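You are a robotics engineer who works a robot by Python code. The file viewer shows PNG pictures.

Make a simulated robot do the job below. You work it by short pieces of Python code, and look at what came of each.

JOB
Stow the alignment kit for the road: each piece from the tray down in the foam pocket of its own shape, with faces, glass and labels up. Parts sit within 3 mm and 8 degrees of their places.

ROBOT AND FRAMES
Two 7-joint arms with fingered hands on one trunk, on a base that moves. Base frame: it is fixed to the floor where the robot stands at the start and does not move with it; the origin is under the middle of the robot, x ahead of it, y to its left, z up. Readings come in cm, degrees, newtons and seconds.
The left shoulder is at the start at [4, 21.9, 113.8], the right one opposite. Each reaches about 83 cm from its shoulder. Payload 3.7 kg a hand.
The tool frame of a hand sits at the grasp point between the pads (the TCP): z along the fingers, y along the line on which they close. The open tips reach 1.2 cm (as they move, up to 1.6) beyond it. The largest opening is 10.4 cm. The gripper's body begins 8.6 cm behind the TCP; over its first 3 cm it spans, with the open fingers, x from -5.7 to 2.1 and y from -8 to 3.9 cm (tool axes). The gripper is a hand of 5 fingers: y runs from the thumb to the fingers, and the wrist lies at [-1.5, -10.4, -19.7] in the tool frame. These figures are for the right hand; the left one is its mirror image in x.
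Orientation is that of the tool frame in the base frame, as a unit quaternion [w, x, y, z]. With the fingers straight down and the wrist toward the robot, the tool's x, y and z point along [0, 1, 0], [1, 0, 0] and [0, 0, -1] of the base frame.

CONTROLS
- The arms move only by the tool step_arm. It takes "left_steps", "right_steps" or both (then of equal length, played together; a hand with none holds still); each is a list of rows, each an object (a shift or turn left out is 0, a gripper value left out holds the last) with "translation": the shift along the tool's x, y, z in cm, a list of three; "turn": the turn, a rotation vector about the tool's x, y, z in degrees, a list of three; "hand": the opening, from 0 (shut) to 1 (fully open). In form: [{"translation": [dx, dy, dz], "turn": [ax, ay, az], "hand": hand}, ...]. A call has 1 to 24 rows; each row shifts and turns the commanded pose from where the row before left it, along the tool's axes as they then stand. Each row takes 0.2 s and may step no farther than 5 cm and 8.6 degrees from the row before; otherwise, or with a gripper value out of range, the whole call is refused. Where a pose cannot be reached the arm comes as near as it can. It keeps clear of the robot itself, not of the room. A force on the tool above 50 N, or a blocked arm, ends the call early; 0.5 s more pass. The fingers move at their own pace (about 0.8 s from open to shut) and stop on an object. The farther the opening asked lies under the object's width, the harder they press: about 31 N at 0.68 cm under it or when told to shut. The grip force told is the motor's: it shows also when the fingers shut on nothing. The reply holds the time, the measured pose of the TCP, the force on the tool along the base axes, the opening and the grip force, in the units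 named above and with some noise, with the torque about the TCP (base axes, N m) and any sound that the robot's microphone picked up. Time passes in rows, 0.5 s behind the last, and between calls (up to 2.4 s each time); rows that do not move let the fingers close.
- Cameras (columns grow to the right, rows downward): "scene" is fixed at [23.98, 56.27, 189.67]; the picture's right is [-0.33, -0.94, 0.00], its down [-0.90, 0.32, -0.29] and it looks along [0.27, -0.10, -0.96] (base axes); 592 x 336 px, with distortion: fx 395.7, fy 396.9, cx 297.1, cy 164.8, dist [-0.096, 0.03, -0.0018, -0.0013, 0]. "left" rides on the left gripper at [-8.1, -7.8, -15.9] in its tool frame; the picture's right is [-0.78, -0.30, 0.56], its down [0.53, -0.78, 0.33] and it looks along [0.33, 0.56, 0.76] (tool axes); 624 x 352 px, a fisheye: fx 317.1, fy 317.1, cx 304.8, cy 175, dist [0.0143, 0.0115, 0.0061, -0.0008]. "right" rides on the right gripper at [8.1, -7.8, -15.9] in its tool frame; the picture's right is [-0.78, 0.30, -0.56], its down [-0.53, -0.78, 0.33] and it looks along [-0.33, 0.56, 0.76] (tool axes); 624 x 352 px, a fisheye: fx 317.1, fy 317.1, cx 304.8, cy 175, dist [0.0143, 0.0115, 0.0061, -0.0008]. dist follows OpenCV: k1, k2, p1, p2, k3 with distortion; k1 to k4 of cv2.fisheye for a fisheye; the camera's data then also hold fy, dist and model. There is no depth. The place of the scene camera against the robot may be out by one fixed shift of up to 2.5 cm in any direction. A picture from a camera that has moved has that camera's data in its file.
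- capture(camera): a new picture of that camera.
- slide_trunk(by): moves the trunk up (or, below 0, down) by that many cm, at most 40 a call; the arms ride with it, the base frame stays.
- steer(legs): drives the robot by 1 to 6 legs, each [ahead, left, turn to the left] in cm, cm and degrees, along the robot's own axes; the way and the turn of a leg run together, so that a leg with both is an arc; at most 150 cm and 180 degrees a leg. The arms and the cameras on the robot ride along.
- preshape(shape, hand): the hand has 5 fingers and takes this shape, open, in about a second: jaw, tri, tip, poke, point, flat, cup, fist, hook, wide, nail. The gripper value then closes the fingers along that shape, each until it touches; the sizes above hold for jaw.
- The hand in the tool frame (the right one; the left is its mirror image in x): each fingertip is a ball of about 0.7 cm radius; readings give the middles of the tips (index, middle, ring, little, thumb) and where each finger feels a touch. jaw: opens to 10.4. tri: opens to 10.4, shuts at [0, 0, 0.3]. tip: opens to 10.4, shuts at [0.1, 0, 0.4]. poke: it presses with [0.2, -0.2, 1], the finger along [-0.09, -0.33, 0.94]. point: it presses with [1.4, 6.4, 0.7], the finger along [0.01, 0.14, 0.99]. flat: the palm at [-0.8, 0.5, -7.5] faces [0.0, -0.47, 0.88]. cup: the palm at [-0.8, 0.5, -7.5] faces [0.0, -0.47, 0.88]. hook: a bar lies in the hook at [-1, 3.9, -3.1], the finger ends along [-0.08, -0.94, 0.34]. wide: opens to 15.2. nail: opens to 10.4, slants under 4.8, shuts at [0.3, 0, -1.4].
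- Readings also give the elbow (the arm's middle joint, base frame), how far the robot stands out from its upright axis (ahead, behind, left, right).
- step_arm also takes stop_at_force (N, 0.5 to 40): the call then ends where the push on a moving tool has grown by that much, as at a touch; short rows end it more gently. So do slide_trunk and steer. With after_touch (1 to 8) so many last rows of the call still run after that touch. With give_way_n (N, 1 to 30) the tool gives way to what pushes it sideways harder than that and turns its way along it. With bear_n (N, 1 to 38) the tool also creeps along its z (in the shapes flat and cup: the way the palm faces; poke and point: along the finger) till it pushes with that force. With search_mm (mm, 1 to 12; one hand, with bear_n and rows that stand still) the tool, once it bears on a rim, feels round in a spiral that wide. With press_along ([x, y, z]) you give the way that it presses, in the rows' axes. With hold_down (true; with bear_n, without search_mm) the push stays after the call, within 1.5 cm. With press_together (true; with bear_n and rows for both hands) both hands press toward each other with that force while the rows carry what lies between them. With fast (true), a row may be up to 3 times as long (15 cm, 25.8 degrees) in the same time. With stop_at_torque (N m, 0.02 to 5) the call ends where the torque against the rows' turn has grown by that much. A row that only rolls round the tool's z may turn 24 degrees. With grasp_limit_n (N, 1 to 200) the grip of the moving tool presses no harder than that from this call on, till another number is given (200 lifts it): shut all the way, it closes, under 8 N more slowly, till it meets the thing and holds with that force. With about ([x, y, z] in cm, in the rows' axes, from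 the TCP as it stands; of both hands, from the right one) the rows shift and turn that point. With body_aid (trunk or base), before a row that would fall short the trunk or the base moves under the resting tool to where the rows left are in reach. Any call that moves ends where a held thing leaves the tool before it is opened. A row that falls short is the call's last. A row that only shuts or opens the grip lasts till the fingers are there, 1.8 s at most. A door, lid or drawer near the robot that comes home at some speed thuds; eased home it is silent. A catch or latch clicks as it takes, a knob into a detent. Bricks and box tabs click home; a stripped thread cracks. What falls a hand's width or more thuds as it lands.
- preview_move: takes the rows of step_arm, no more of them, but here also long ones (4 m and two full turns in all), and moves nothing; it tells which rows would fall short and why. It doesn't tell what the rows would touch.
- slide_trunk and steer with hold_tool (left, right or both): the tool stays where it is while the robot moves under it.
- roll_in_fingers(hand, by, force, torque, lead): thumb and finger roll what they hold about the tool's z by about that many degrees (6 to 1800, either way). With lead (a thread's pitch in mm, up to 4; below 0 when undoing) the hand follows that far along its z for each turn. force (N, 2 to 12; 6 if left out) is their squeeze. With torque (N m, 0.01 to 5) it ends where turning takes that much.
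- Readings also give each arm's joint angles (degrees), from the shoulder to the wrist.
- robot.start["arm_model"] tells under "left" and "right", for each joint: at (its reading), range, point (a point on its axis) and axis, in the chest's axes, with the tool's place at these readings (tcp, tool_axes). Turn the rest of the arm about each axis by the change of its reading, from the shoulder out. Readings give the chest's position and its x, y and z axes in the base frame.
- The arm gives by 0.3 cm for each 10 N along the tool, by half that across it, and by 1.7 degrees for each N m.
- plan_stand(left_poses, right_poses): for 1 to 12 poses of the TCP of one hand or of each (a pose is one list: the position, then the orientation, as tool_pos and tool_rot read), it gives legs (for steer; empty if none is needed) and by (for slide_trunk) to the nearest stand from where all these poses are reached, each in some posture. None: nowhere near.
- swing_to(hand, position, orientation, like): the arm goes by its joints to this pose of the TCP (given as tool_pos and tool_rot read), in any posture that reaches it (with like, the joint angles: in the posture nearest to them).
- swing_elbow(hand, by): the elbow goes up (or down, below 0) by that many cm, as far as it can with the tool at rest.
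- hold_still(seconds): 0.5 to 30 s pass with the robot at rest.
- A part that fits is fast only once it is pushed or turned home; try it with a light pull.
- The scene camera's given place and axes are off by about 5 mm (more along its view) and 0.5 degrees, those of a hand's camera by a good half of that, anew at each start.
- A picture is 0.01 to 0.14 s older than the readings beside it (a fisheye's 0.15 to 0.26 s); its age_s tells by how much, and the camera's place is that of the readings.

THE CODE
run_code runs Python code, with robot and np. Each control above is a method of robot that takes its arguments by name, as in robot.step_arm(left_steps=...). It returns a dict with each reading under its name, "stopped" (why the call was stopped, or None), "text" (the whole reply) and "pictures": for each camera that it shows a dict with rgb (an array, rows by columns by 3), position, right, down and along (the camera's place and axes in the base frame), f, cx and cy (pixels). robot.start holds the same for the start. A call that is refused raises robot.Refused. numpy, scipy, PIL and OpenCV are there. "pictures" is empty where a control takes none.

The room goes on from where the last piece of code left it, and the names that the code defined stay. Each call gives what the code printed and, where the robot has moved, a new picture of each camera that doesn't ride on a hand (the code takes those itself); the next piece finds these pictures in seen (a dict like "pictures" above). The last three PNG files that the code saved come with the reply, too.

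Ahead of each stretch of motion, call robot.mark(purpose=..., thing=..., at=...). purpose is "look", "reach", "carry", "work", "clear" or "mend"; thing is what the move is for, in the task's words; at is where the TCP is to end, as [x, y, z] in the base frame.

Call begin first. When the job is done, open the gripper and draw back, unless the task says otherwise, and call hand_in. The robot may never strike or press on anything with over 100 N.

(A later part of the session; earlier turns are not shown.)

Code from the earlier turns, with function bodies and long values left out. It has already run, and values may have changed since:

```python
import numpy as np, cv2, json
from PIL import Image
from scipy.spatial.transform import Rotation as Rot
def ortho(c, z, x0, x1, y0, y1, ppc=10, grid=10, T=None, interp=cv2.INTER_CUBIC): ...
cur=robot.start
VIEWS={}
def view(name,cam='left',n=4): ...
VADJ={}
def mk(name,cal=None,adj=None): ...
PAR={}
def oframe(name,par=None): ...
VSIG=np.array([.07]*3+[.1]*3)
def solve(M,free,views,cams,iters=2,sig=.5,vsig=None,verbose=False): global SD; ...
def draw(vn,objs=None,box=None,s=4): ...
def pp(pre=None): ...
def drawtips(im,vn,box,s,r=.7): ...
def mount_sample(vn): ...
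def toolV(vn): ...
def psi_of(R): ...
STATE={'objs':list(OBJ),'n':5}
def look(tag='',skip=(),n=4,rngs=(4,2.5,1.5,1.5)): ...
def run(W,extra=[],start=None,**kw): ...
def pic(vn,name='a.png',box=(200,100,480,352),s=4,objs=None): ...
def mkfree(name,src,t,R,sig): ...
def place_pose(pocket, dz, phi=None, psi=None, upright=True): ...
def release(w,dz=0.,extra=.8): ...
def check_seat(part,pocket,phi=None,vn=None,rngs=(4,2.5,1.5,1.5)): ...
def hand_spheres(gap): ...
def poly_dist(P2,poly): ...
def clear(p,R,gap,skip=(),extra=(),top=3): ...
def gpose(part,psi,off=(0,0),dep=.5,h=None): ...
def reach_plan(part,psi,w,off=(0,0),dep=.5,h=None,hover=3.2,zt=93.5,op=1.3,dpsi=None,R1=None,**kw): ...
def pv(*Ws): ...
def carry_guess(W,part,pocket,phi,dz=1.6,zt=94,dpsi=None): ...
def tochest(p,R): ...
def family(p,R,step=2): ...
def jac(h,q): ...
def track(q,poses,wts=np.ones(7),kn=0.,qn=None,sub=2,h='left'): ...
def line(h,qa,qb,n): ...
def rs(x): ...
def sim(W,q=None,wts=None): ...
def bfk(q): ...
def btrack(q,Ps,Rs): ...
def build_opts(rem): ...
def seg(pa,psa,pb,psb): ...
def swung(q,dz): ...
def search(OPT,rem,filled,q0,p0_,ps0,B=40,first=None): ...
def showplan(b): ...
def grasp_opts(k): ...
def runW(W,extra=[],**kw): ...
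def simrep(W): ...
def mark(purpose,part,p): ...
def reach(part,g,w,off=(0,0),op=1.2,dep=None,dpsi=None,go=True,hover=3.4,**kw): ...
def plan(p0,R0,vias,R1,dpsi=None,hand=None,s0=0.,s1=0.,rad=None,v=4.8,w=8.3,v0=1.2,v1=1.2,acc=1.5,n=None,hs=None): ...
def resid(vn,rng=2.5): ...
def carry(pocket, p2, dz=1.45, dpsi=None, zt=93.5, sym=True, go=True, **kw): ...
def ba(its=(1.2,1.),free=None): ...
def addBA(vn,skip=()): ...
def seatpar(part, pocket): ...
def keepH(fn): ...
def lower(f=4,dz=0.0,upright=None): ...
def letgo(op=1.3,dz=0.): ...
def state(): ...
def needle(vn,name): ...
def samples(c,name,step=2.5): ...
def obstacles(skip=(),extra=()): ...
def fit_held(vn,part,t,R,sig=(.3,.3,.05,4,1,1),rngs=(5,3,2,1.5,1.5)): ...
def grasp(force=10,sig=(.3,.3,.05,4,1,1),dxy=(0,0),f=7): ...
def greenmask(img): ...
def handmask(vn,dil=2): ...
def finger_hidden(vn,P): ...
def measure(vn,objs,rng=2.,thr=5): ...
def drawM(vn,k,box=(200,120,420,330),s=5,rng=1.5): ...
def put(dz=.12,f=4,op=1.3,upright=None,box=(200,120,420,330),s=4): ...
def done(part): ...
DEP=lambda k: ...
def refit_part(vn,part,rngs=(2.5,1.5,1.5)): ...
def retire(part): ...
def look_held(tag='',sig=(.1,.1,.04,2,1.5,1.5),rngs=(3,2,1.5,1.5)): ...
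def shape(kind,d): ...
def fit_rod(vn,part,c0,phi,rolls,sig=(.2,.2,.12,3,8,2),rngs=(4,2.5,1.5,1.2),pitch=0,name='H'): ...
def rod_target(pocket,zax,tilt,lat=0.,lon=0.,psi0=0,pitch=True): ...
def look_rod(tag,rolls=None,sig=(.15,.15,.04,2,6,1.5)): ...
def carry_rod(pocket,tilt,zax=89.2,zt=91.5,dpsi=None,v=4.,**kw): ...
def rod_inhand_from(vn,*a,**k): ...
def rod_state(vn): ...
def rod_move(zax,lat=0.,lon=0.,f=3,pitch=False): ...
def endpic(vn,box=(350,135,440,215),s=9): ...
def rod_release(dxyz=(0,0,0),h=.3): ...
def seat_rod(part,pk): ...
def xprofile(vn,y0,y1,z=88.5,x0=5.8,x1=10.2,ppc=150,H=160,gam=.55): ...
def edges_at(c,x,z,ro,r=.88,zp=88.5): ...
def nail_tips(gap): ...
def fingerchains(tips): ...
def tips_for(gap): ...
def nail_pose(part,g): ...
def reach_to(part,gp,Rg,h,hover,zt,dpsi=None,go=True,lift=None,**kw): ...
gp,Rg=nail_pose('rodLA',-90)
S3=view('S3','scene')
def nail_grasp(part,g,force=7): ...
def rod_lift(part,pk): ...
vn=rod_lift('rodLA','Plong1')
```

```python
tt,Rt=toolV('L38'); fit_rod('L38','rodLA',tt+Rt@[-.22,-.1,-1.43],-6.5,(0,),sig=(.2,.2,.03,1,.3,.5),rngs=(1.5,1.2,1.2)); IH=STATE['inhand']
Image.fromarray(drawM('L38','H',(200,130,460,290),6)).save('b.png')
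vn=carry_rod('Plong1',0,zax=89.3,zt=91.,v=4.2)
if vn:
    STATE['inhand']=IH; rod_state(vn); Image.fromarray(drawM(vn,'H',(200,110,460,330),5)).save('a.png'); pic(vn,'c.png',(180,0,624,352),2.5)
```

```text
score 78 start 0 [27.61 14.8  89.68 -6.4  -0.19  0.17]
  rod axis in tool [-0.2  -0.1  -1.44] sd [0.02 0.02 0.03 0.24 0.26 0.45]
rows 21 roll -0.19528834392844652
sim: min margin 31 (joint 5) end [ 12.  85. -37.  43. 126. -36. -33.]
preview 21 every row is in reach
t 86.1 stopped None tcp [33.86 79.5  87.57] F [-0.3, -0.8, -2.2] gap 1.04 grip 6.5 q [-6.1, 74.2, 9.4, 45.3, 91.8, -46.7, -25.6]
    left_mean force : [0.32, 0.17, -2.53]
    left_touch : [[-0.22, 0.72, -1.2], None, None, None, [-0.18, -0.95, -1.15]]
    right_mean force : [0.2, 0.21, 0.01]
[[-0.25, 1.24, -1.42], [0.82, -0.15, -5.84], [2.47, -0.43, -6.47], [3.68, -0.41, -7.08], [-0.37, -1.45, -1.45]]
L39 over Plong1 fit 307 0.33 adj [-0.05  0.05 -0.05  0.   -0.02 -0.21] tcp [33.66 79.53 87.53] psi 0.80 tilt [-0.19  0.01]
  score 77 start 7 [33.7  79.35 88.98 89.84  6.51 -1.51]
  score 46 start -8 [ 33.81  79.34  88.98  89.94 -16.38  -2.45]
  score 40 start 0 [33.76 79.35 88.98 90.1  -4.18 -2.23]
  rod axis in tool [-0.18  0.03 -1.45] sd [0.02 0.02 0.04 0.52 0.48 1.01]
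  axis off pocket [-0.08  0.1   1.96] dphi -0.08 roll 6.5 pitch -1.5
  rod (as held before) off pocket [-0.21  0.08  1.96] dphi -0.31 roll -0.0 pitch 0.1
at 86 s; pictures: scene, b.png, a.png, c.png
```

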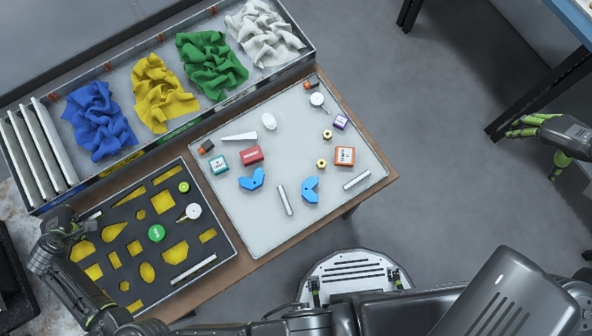

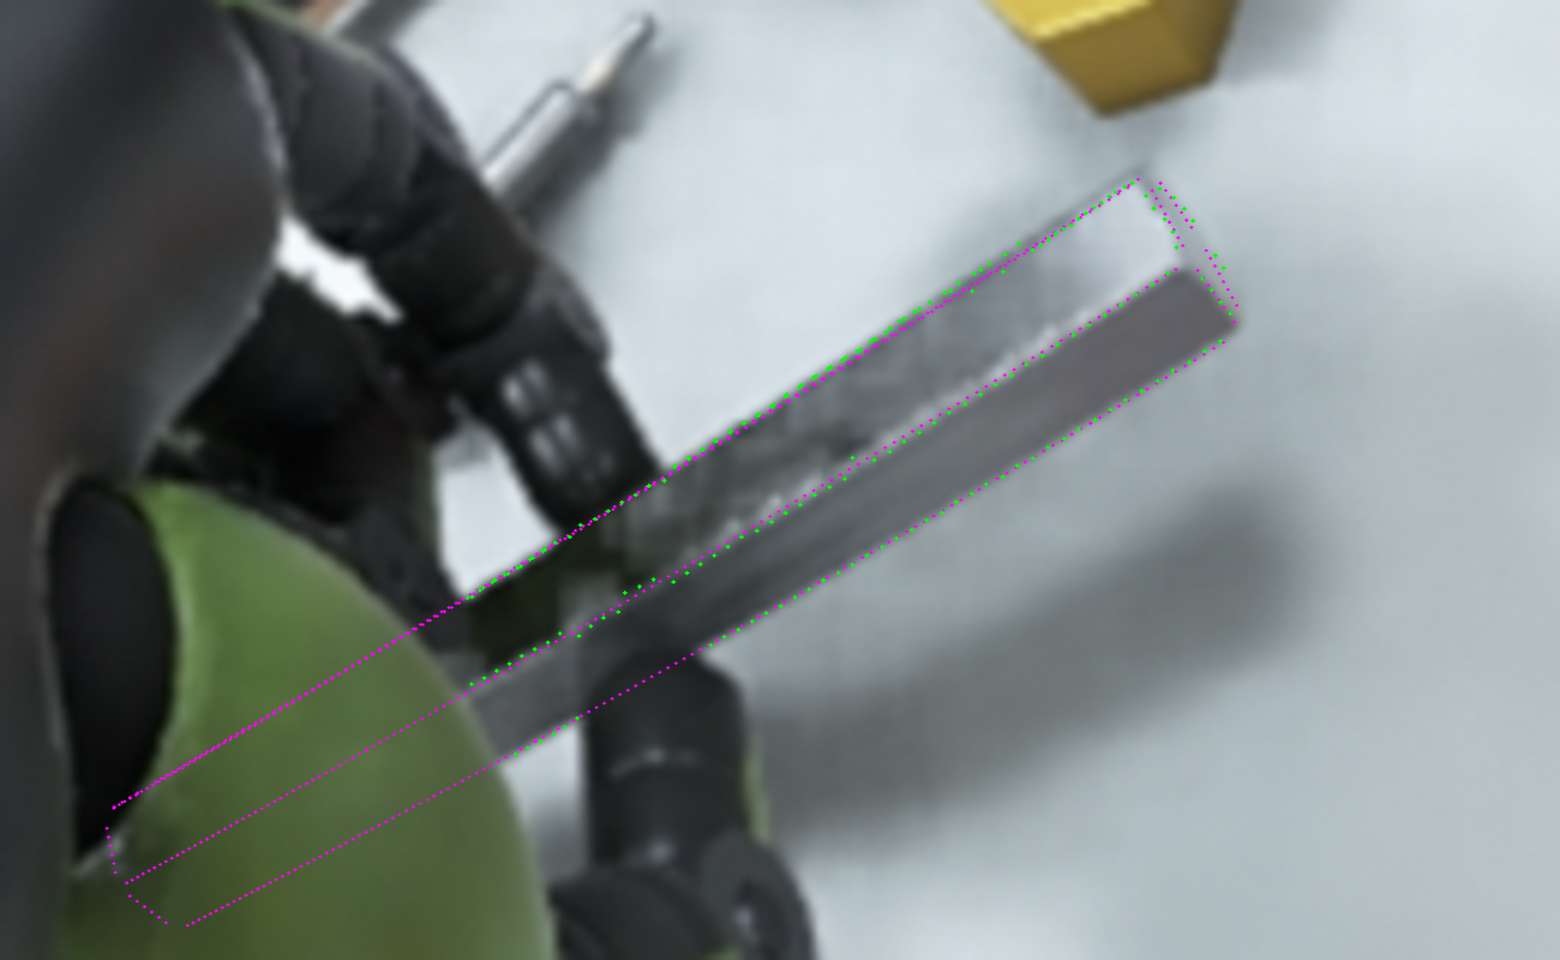

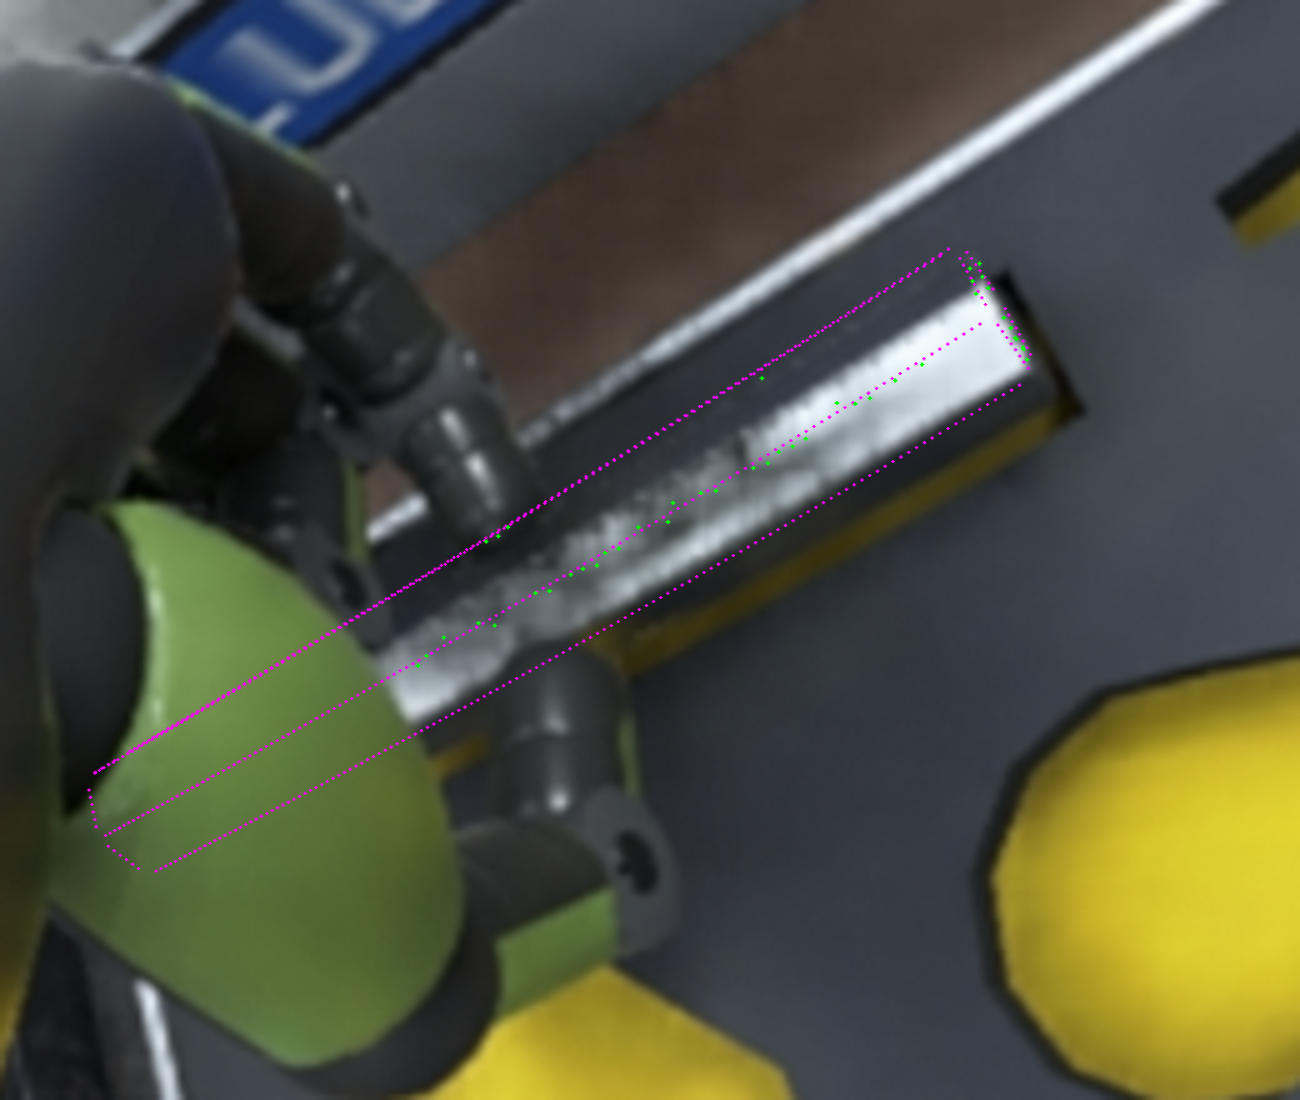

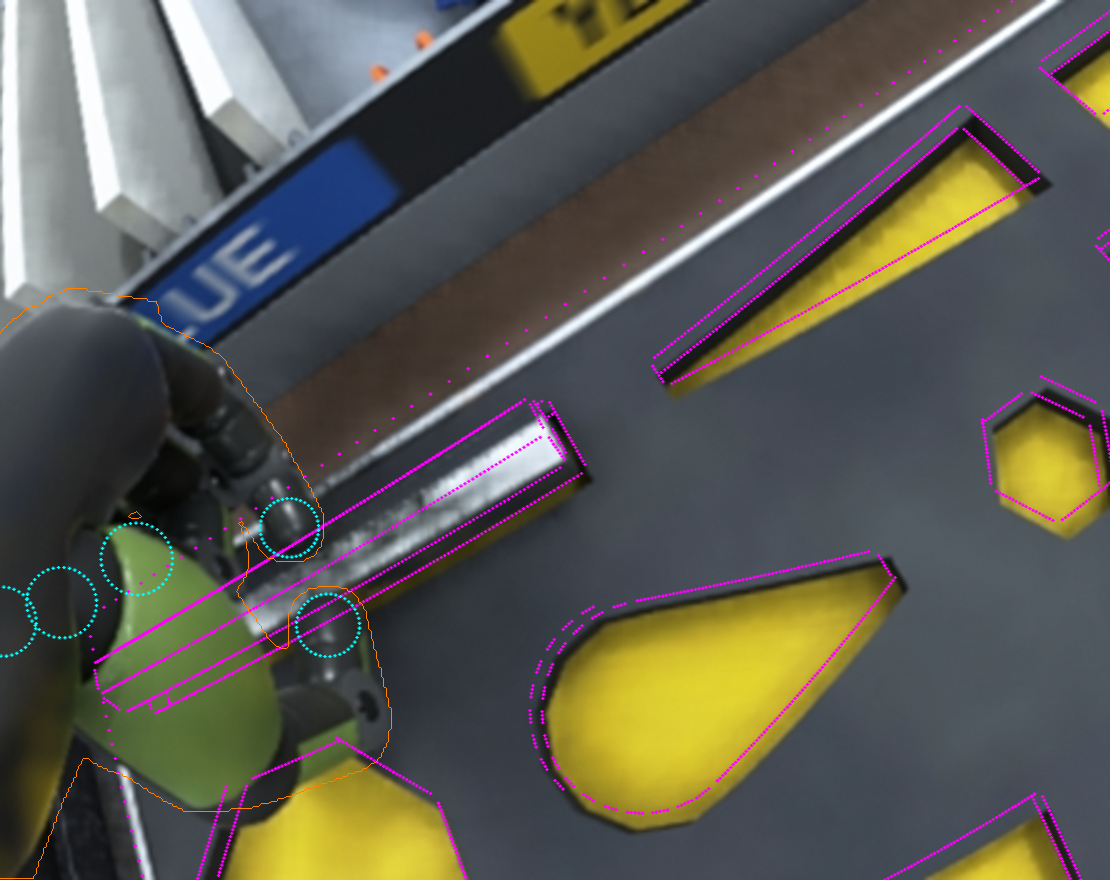

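```python
def scene(tag=None):
    STATE['ns']=STATE.get('ns',3)+1; vn='S%d'%STATE['ns']; p=view(vn,'scene',6); p['objs']=[k for k in STATE['objs']]; p['mask']=np.zeros((336,592),bool); return vn
sv=scene()
def shift_of(a,b,box):
    A=VIEWS[a]['img'][box[1]:box[3],box[0]:box[2]].mean(2).astype(np.float32); B=VIEWS[b]['img'][box[1]:box[3],box[0]:box[2]].mean(2).astype(np.float32)
    _,M=cv2.findTransformECC(A,B,np.eye(2,3,dtype=np.float32),cv2.MOTION_TRANSLATION); return np.round(M[:,2],2)
for v in('S3',sv): print(v,[shift_of('S0',v,b) for b in((140,160,185,180),(105,205,150,225),(128,258,165,285),(196,138,235,175))])
for v in(sv,): print([shift_of('S0',v,b) for b in((195,225,222,245),(112,278,135,295))])
vn='L39'; VADJ[vn]=np.zeros(6); ob=[k for k in VIEWS[vn]['objs'] if k!='H']
for rng in(10,8,5,3,2,1.5): s=solve(measure(vn,ob,rng),[],[vn],[],sig=max(.4,rng/2.5),vsig=VSIG*[6,6,3,2,2,2]); print(s,VADJ[vn])
resid(vn); pic(vn,'a.png',(180,0,624,352),3); print(toolV(vn)[0])
```

```text
Traceback (most recent call last):
  File "code72", line 8, in <module>
    for v in('S3',sv): print(v,[shift_of('S0',v,b) for b in((140,160,185,180),(105,205,150,225),(128,258,165,285),(196,138,235,175))])
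                                ~~~~~~~~^^^^^^^^^^
  File "code72", line 7, in shift_of
    _,M=cv2.findTransformECC(A,B,np.eye(2,3,dtype=np.float32),cv2.MOTION_TRANSLATION); return np.round(M[:,2],2)
        ~~~~~~~~~~~~~~~~~~~~^^^^^^^^^^^^^^^^^^^^^^^^^^^^^^^^^^^^^^^^^^^^^^^^^^^^^^^^^
cv2.error: OpenCV(4.12.0) /io/opencv/modules/video/src/ecc.cpp:589: error: (-7:Iterations do not converge) The algorithm stopped before its convergence. The correlation is going to be minimized. Images may be uncorrelated or non-overlapped in function 'findTransformECC'
at 86 s; pictures: none, as the robot has not moved
```

```python
def shift_of(a,b,box):
    A=VIEWS[a]['img'][box[1]:box[3],box[0]:box[2]].mean(2).astype(np.float32); B=VIEWS[b]['img'][box[1]:box[3],box[0]:box[2]].mean(2).astype(np.float32)
    try: cc,M=cv2.findTransformECC(A,B,np.eye(2,3,dtype=np.float32),cv2.MOTION_TRANSLATION); return np.round(M[:,2],2),round(cc,2)
    except Exception: return None
for v in('S3',sv): print(v,[shift_of('S0',v,b) for b in((148,160,187,182),(108,183,150,222),(135,258,160,287),(196,138,235,175),(195,225,222,245))])
vn='L39'; VADJ[vn]=np.zeros(6); ob=[k for k in VIEWS[vn]['objs'] if k!='H']
for rng in(10,8,5,3,2,1.5): s=solve(measure(vn,ob,rng),[],[vn],[],sig=max(.4,rng/2.5),vsig=VSIG*[6,6,3,2,2,2]); print(s,VADJ[vn])
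resid(vn); pic(vn,'a.png',(180,0,624,352),3); print(toolV(vn)[0])
Image.fromarray(np.hstack([ortho(mk(v),87.5,3,39,46,90,18,0) for v in('S0',sv)])).save('b.png')
```

```text
S3 [(array([ 0.01, -0.03], dtype=float32), 1.0), (array([-0.01, -0.01], dtype=float32), 1.0), (array([0.01, 0.03], dtype=float32), 1.0), None, (array([-2.  ,  0.54], dtype=float32), 0.63)]
S4 [(array([-0.11,  0.03], dtype=float32), 0.99), (array([ 0.02, -0.08], dtype=float32), 0.99), (array([-0.11,  0.23], dtype=float32), 0.99), (array([-0.06,  0.06], dtype=float32), 0.99), (array([-0.05,  0.05], dtype=float32), 1.0)]
(634, 0.7993201720757671) [ 0.27  0.06  0.   -0.02 -0.04  0.04]
(612, 0.393603550866842) [ 0.28  0.06  0.03  0.01 -0.06 -0.02]
(606, 0.23855965794289388) [ 0.26  0.08 -0.   -0.06 -0.13 -0.04]
(606, 0.20351638597590438) [ 0.22  0.07 -0.03 -0.05 -0.26 -0.02]
(605, 0.19416745791575687) [ 0.2   0.07 -0.04 -0.04 -0.33 -0.02]
(607, 0.18612346333658858) [ 0.2   0.07 -0.04 -0.05 -0.34 -0.02]
L39 Plong1 49 0.62; Pshort1 25 0.13; Pwedge 224 0.11; Pbr1 36 0.10; Pdial1 139 0.23; Phex1 53 0.24; Ppurple 37 0.13; case 46 1.39; H 111 0.61
[33.97 79.57 87.57]
at 86 s; pictures: a.png, b.png
```

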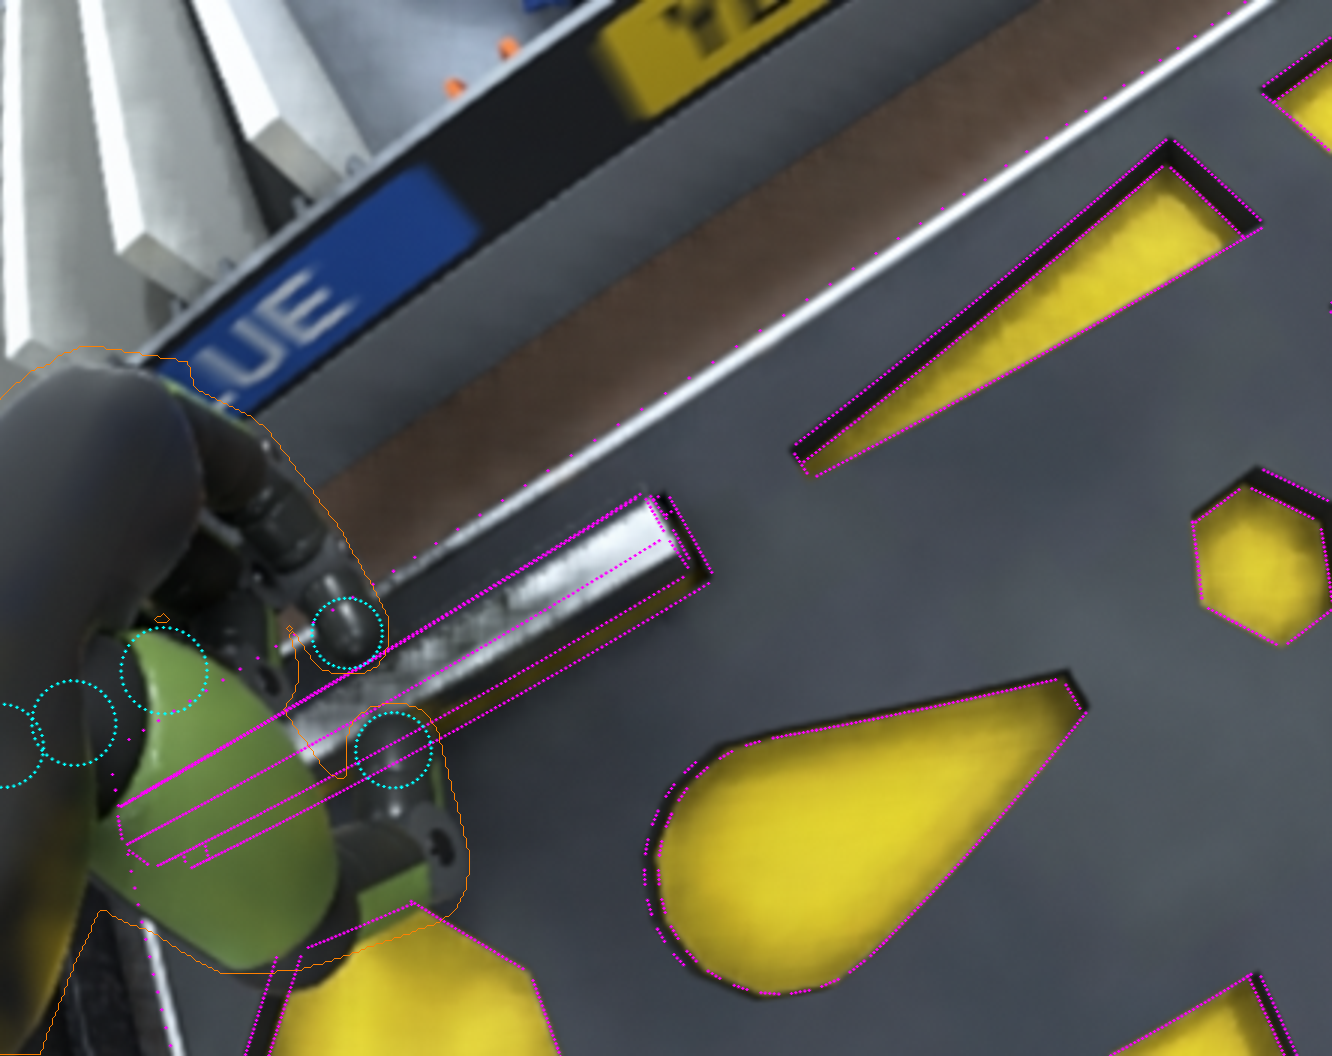

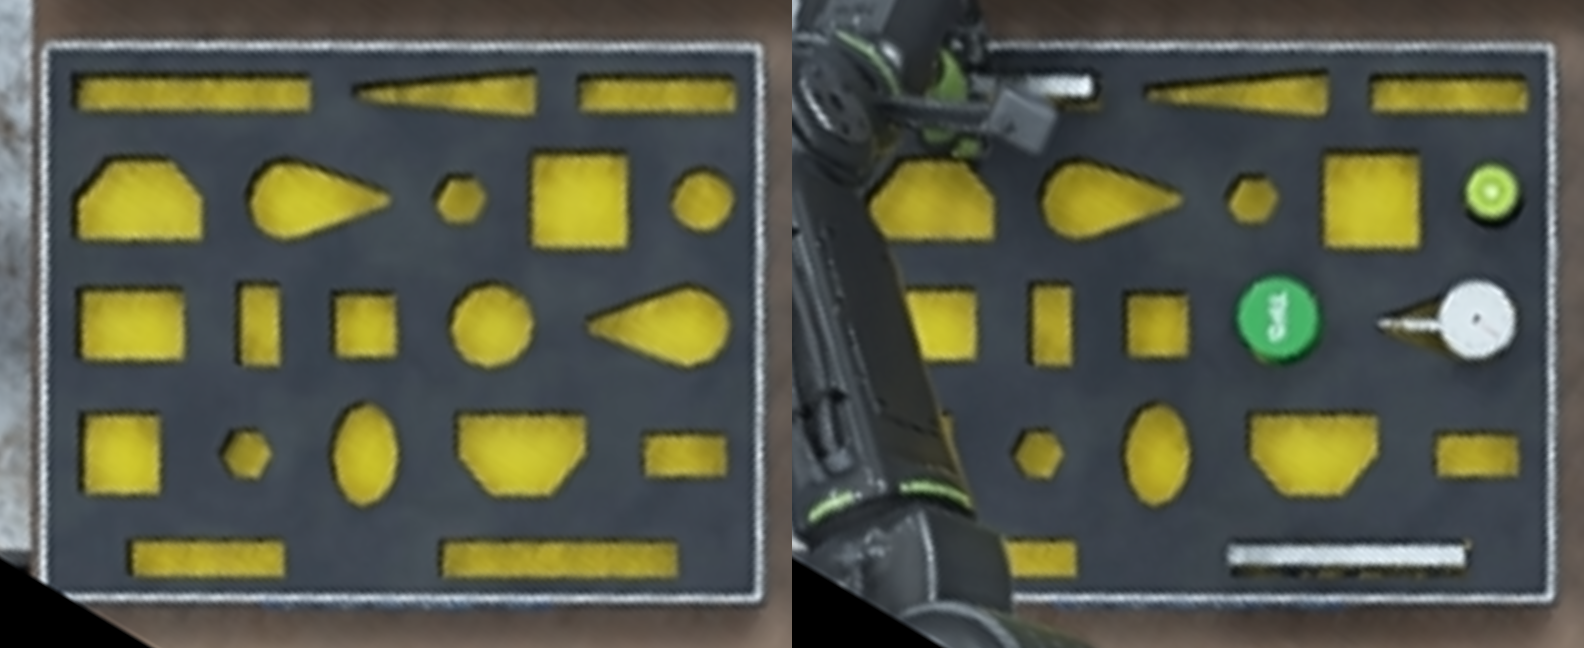

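```python
def look(tag='',skip=(),n=4,rngs=(8,5,3,2,1.5)):
    STATE['n']+=1; vn='L%d'%STATE['n']; view(vn,'left',n); mount_sample(vn); p=VIEWS[vn]; p['objs']=list(STATE['objs']); p['mask']=handmask(vn); p['tag']=tag
    ob=[k for k in p['objs'] if k not in skip]; best=None
    for rr in(rngs,(3,2,1.5)):
        VADJ[vn]=np.zeros(6)
        for rng in rr: M=measure(vn,ob,rng); s=solve(M,[],[vn],[],sig=max(.4,rng/2.5),vsig=VSIG*[3,3,2,2,2,2])
        sc=sum((m['w']*np.exp(-(m['r']/.6)**2)).sum() for m in M)
        if best is None or sc>best[0]: best=(sc,VADJ[vn].copy(),s)
    VADJ[vn]=best[1]; s=best[2]
    t,R=toolV(vn); STATE['last']=vn; STATE['pose']=(t,R)
    print(vn,tag,'fit',s[0],round(s[1],2),'adj',VADJ[vn],'tcp',t,'psi %.2f'%psi_of(R),'tilt',R[:2,2]*57.3); return vn
vn='L39'; c=mk(vn); b0=c.onz(np.array([180+600/3,307/3])-.5,85.2); d=c.ray(np.array([180+300/3,250/3])-.5); print('bin foot',b0,'top',c.pos+d*(b0[0]-c.pos[0])/d[0])
tt,Rt=toolV(vn); fit_rod(vn,'rodLA',tt+Rt@[-.28,-.29,-1.25],89.6,(-15,-19,-23,-27),sig=(.15,.15,.03,1,4,.5),rngs=(2,1.5,1.2))
Image.fromarray(drawM(vn,'H',(200,130,460,290),6)).save('a.png')
def xprofile(vn,y0,y1,xc,z=88.5,ppc=300,H=260):
    c=mk(vn); xs=np.arange(xc-2.2,xc+2.2,1/ppc); ys=np.linspace(y0,y1,H); X,Y=np.meshgrid(xs,ys); uv=c.proj(np.stack([X,Y,np.full_like(X,z)],-1)).astype(np.float32)
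    im=cv2.remap(c.img,uv[...,0],uv[...,1],cv2.INTER_CUBIC); g=np.clip((np.maximum(im,0)/255)**.55*255,0,255).astype(np.uint8).copy()
    for x in np.arange(-2,2.1,.5): u=int((x+2.2)*ppc); cv2.line(g,(u,0),(u,14),(255,0,0),1); cv2.putText(g,'%.1f'%x,(u-12,30),0,.5,(255,0,0),1)
    return g
def toolprofile(vn,H=260):
    c=mk(vn); tt,Rt=toolV(vn); ys=np.arange(-2.2,2.2,1/300); xs=np.linspace(-7.3,-1.3,H); Y,X=np.meshgrid(ys,xs); uv=c.proj(np.stack([X,Y,np.full_like(X,-2.)],-1)@Rt.T+tt).astype(np.float32)
    im=cv2.remap(c.img,uv[...,0],uv[...,1],cv2.INTER_CUBIC); return np.clip((np.maximum(im,0)/255)**.55*255,0,255).astype(np.uint8)
Image.fromarray(np.vstack([toolprofile(v) for v in('L31','L33','L39','L38')])).save('b.png')
```

```text
bin foot [41.41 71.91 85.2 ] top [41.41 75.98 92.2 ]
  score 64 start -19 [ 33.67  79.28  88.83  89.56 -20.8    0.22]
  score 64 start -15 [ 33.67  79.28  88.83  89.59 -20.4    0.2 ]
  score 64 start -23 [ 33.68  79.28  88.83  89.52 -21.26   0.24]
  rod axis in tool [-0.28 -0.3  -1.26] sd [0.02 0.02 0.03 0.19 0.97 0.46]
at 86 s; pictures: a.png, b.png
```

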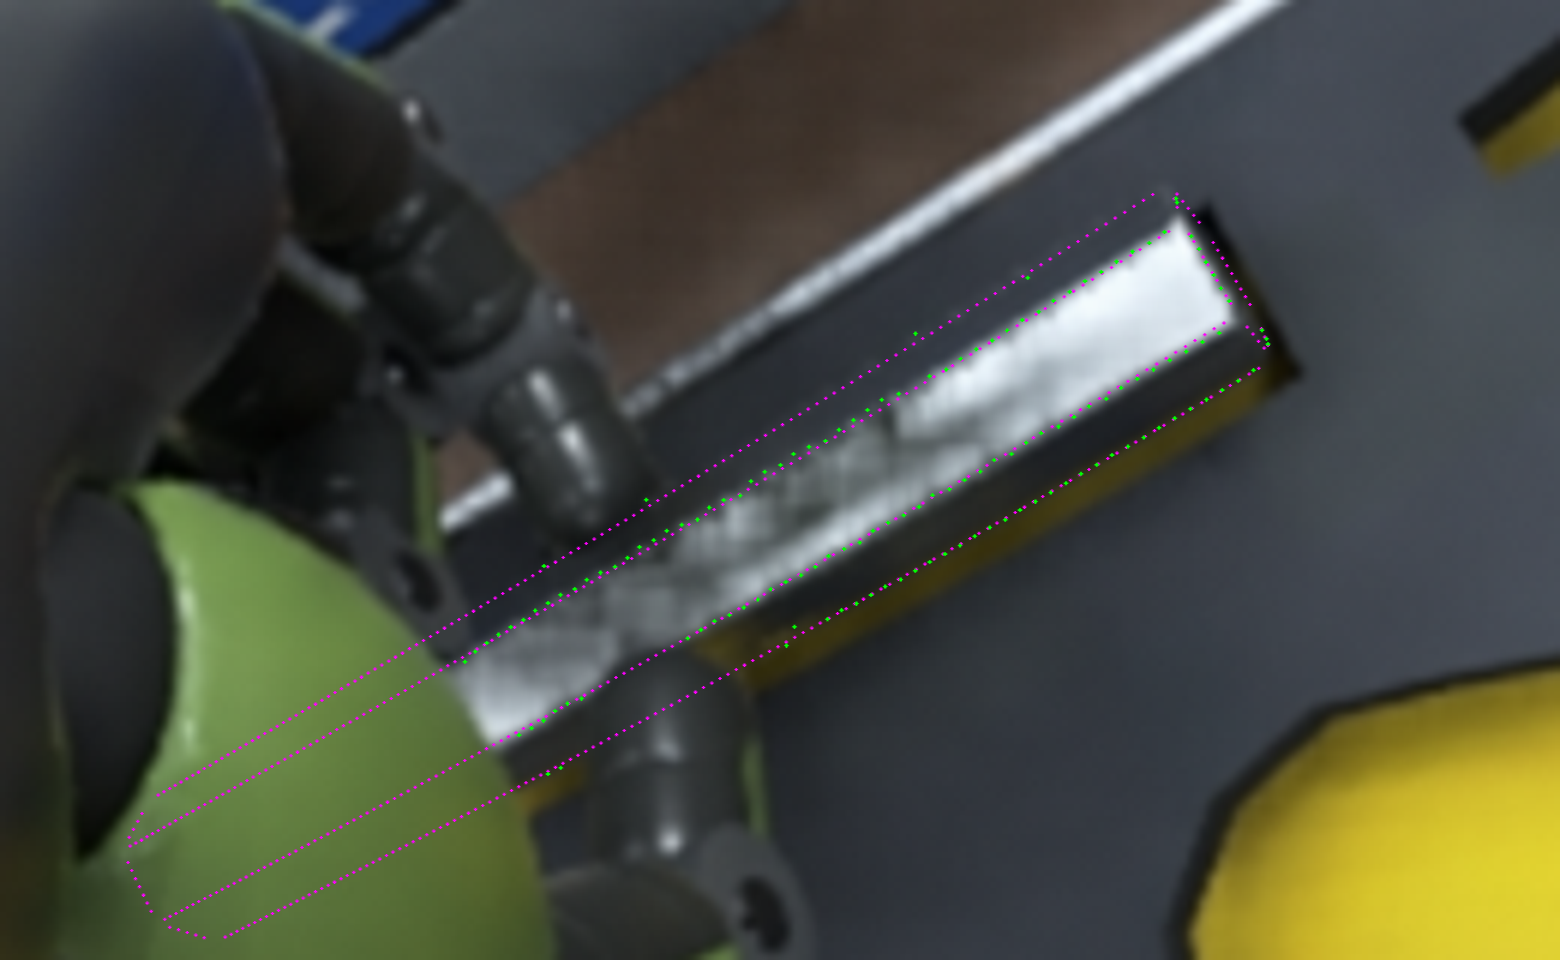

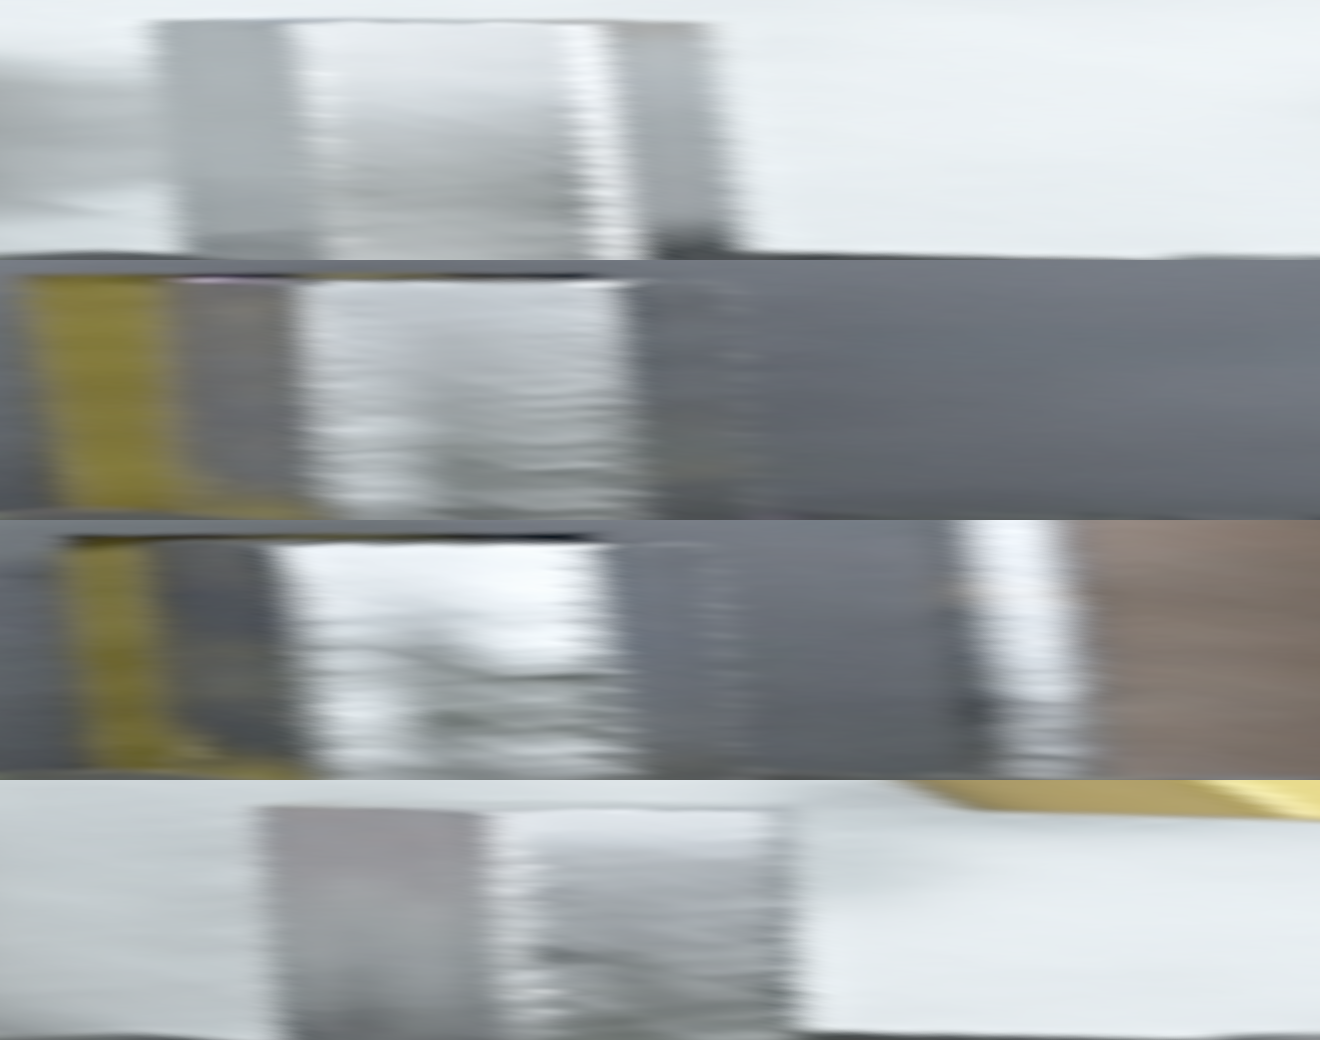

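```python
addBA('L39'); keep=STATE['inhand']; ba((1.5,1.2)); STATE['inhand']=keep; rod_state('L39'); pp(['Plong','Plong1','Pwedge','Pdial1','Pbr1'])
STATE['pl']['tilt']=13
p,R=STATE['pose']; tg,Rg,ro=rod_target('Plong1',89.08,13,lat=-.08,pitch=False); print(tg-p,ro,clear(tg,Rg,2.6))
rv=Rot.from_matrix(R.T@Rg).as_rotvec(); hp=STATE['inhand'][0]; a0=p+R@hp; a1=tg+Rg@hp; W=[]
for u,uz in((.2,.6),(.55,1),(.88,1),(1,1)):
    Ru=R@Rot.from_rotvec(rv*u).as_matrix(); W.append((a0+(a1-a0)*[u,u,uz]-Ru@hp,Ru,None))
pv(W); r=run(W,extra=[{},{}],stop_at_force=4)
vn=look('rod low'); rod_state(vn); Image.fromarray(endpic(vn)).save('a.png'); Image.fromarray(np.vstack([toolprofile(v) for v in('L39',vn)])).save('b.png')
```

```text
BA (25392, 0.19766495996457184) [-0.31 -0.25  0.02 -0.13  0.43  0.33] tray 85.51 foam 87.02 +0.83
  rod (as held before) off pocket [-0.12  0.01  1.85] dphi -0.65 roll -20.7 pitch 0.2
Plong1 x=33.72 y=79.27 phi=90.23
Plong l=13.18 w=2.01
Pwedge x=33.72 y=65.23 phi=89.87 l=10.16 wb=2.58 wt=0.75
Pbr1 x=27.85 y=82.24 phi=179.80
Pdial1 x=27.83 y=73.96 phi=-90.06
[-0.25 -0.01  0.17] -7.6650934145939305 [('bin', 0.86), ('rim', 9)]
preview 4 every row is in reach
t 87.8 stopped None tcp [33.64 79.35 87.85] F [0.5, 0.9, -1.1] gap 1.1 grip 7.8 q [42.7, 68.6, -16.2, 19.9, 71.4, -64.0, -33.4]
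    left_mean force : [0.28, 0.08, -1.47]
    left_touch : [[-0.3, 1.12, -1.3], None, None, None, [-0.19, -0.87, -1.06]]
    right_mean force : [0.17, 0.08, -0.25]
L40 rod low fit 590 0.15 adj [ 0.    0.04  0.06  0.08 -0.12 -0.02] tcp [33.67 79.54 87.81] psi 1.56 tilt [-12.85  -0.6 ]
  rod (as held before) off pocket [-0.05 -0.01  2.1 ] dphi -0.04 roll -7.7 pitch 0.7
at 88 s; pictures: scene, a.png, b.png
```

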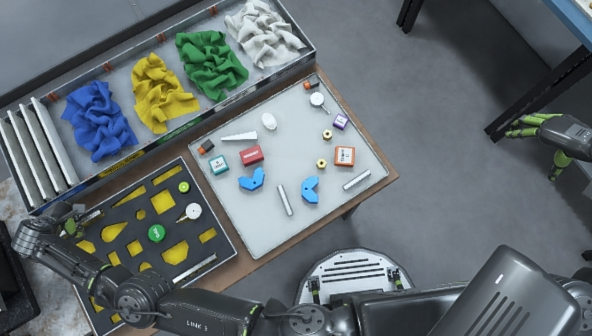

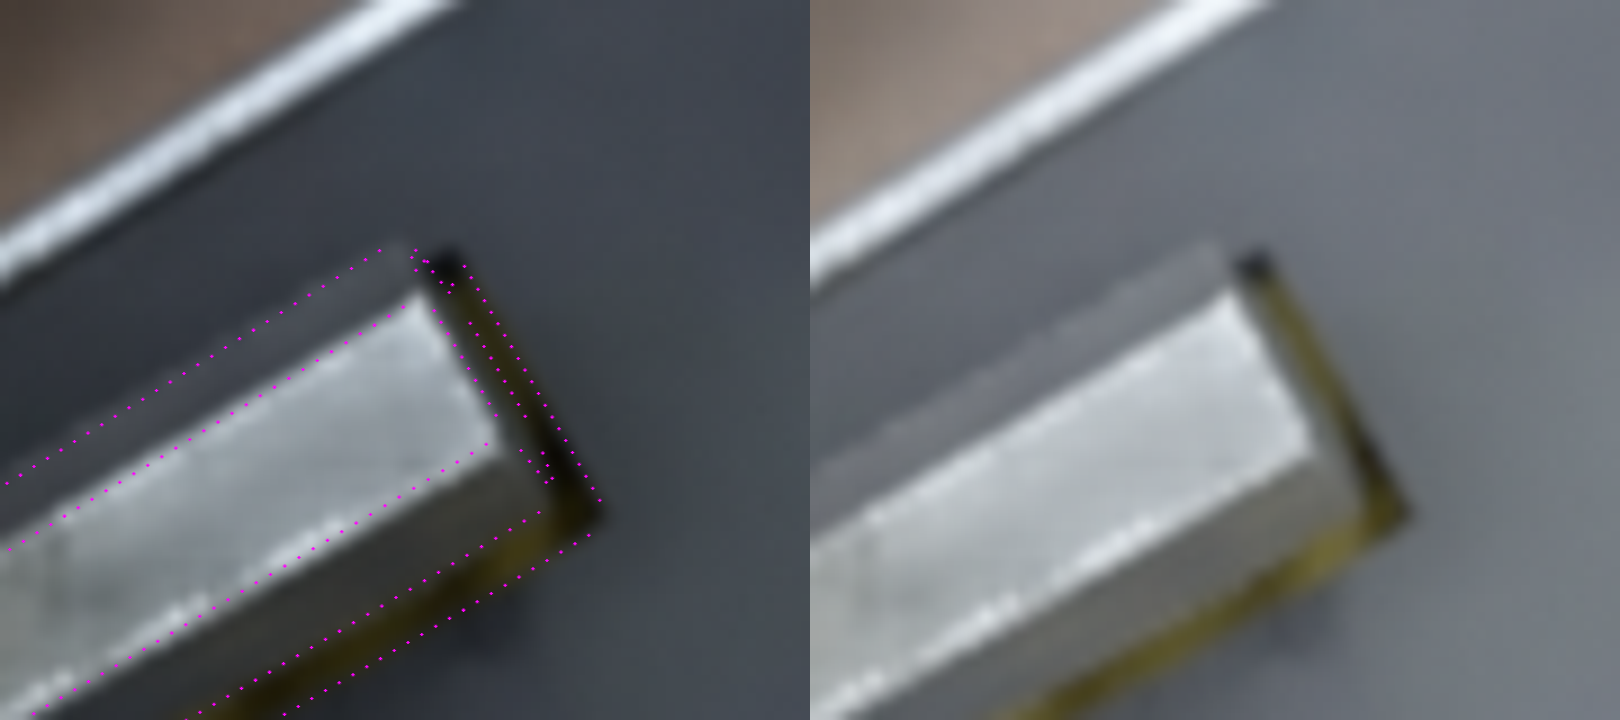

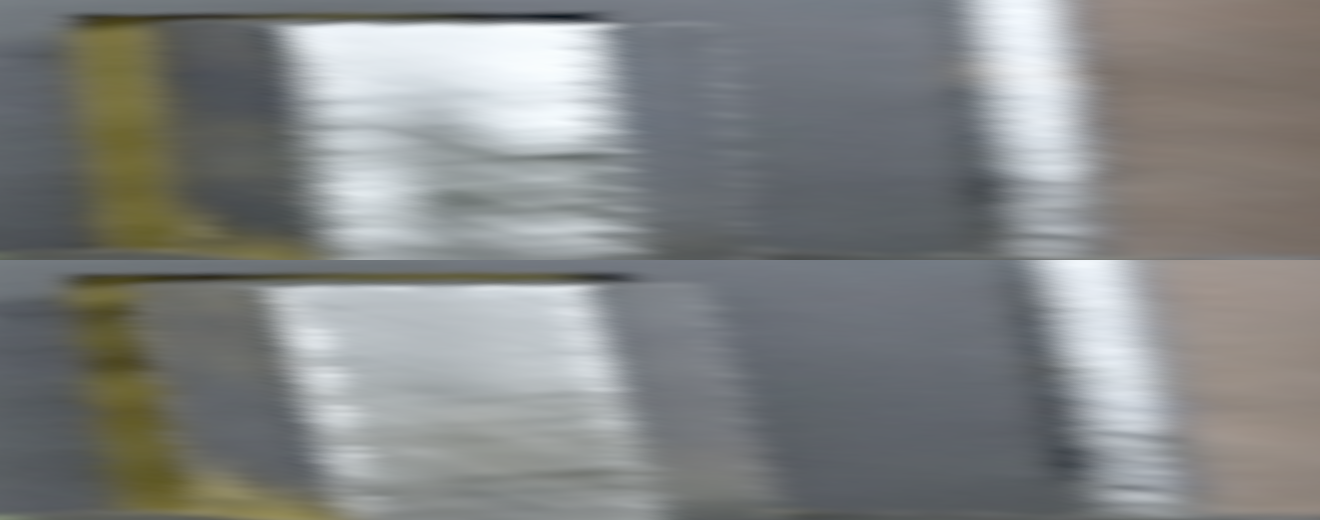

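```python
import inspect
print(cur['left_finger_gap'],cur['left_fingertips'])
vn=rod_release(h=.28)
a=xprofile(vn,72,80,oframe('Plong1')[0][0]); 
Image.fromarray(a).save('a.png'); Image.fromarray(np.clip(VIEWS[vn]['img'],0,255).astype(np.uint8)).resize((1248,704),Image.BICUBIC).save('b.png')
print(oframe('Plong1')[0])
```

```text
1.1 [[-0.29, 1.16, -1.34], [0.82, -0.15, -5.84], [2.47, -0.43, -6.47], [3.68, -0.41, -7.08], [-0.38, -1.35, -1.43]]
t 89.3 stopped None tcp [33.48 79.44 87.77] F [-4.7, -4.2, 3.6] gap 2.9 grip 0.0 q [43.2, 68.4, -16.3, 19.1, 71.3, -64.1, -34.1]
    left_mean force : [-2.34, -1.38, 0.88]
    left_touch : [[-0.36, 2.52, -0.98], None, None, None, None]
    right_mean force : [-0.07, 0.16, -0.2]
[[-0.14, 2.14, -1.51], [0.8, -0.36, -4.69], [2.5, -0.71, -5.67], [3.67, -0.68, -6.26], [-0.3, -2.29, -1.38]]
L41 released fit 518 0.12 adj [-0.06 -0.06  0.05  0.08 -0.14 -0.09] tcp [33.46 79.45 87.82] psi 1.43 tilt [-12.84  -0.53]
  score 78 start 15 [33.7  79.12 88.44 89.48 -4.56  2.65]
  score 77 start 0 [33.71 79.13 88.42 89.48 -4.94  2.53]
  score 57 start -15 [33.81 79.2  88.14 89.74 -7.43  0.33]
SEAT axis off [-0.01 -0.15  0.66] roll -4.6 pitch 2.7 phi 89.5
[33.72 79.27 87.02]
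at 89 s; pictures: scene, a.png, b.png
```

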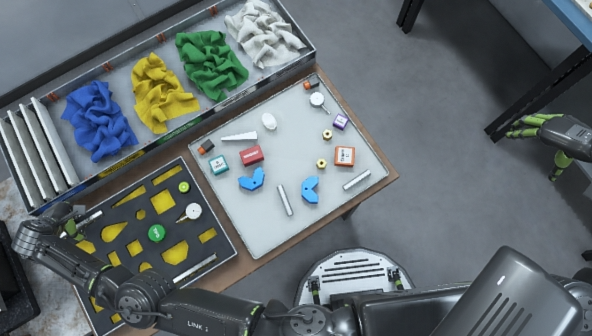

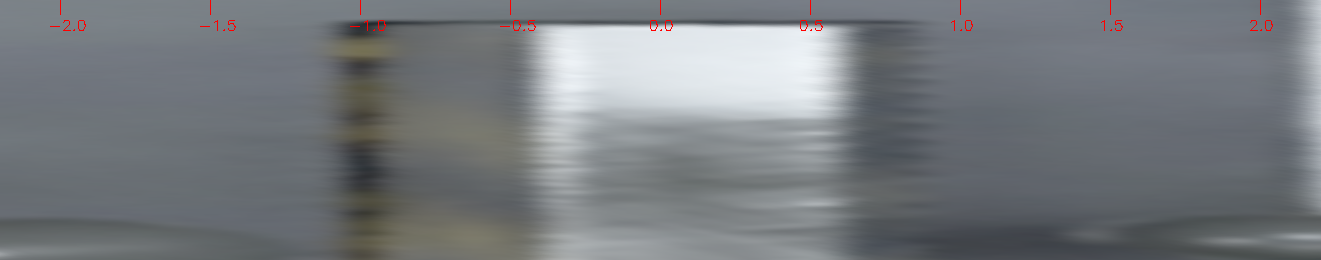

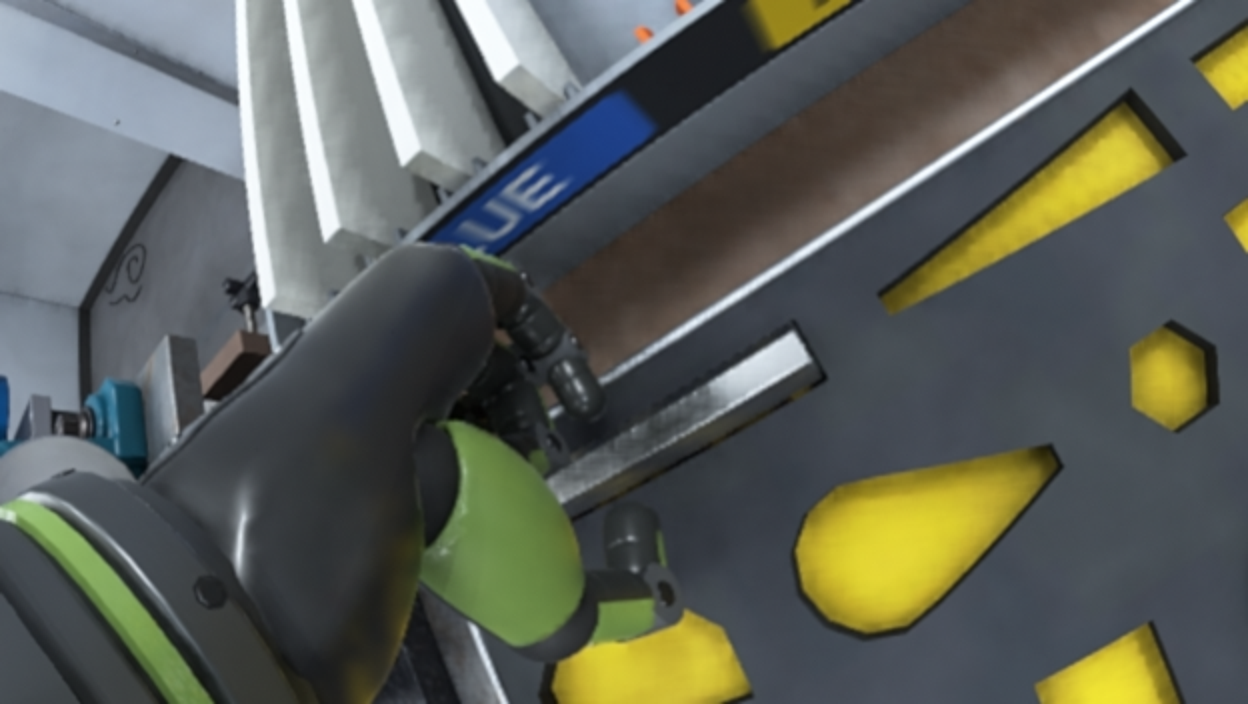

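```python
box=(265,145,425,275); s=7
a=draw('L41',['s_rodLA','Plong1'],box,s)
sv={k:PAR[k] for k in PAR if k.startswith('s_rodLA.')}; print(sv)
tp=oframe('Plong1')[0]
PAR.update({'s_rodLA.x':tp[0],'s_rodLA.y':tp[1],'s_rodLA.z':tp[2]+.76,'s_rodLA.rx':0,'s_rodLA.ry':0,'s_rodLA.phi':90})
b=draw('L41',['s_rodLA','Plong1'],box,s); PAR.update(sv)
im=np.clip((VIEWS['L41']['img']/255)**.6*255,0,255); c=np.array(Image.fromarray(im.astype(np.uint8)).crop(box).resize((a.shape[1],a.shape[0]),Image.BICUBIC))
Image.fromarray(a).save('a.png'); Image.fromarray(b).save('b.png'); Image.fromarray(c).save('c.png')
print([(k,v.get('tag')) for k,v in VIEWS.items() if k.startswith('L')][-16:])
```

```text
{'s_rodLA.x': np.float64(33.70476339091091), 's_rodLA.y': np.float64(79.12208421929319), 's_rodLA.z': np.float64(88.44211830920055), 's_rodLA.phi': np.float64(89.47501015906587), 's_rodLA.rx': np.float64(-4.564334339006728), 's_rodLA.ry': np.float64(2.6531157897320936)}
[('L26', 'over Plong2'), ('L27', 'rod after slip'), ('L28', 'nail over rod'), ('L29', 'nail down'), ('L30', 'nail gripped'), ('L31', 'lifted'), ('L32', 'over Plong2'), ('L33', 'rod low'), ('L34', 'released'), ('L35', 'over rodLA'), ('L36', 'nail down'), ('L37', 'nail gripped'), ('L38', 'lifted'), ('L39', 'over Plong1'), ('L40', 'rod low'), ('L41', 'released')]
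at 89 s; pictures: a.png, b.png, c.png
```

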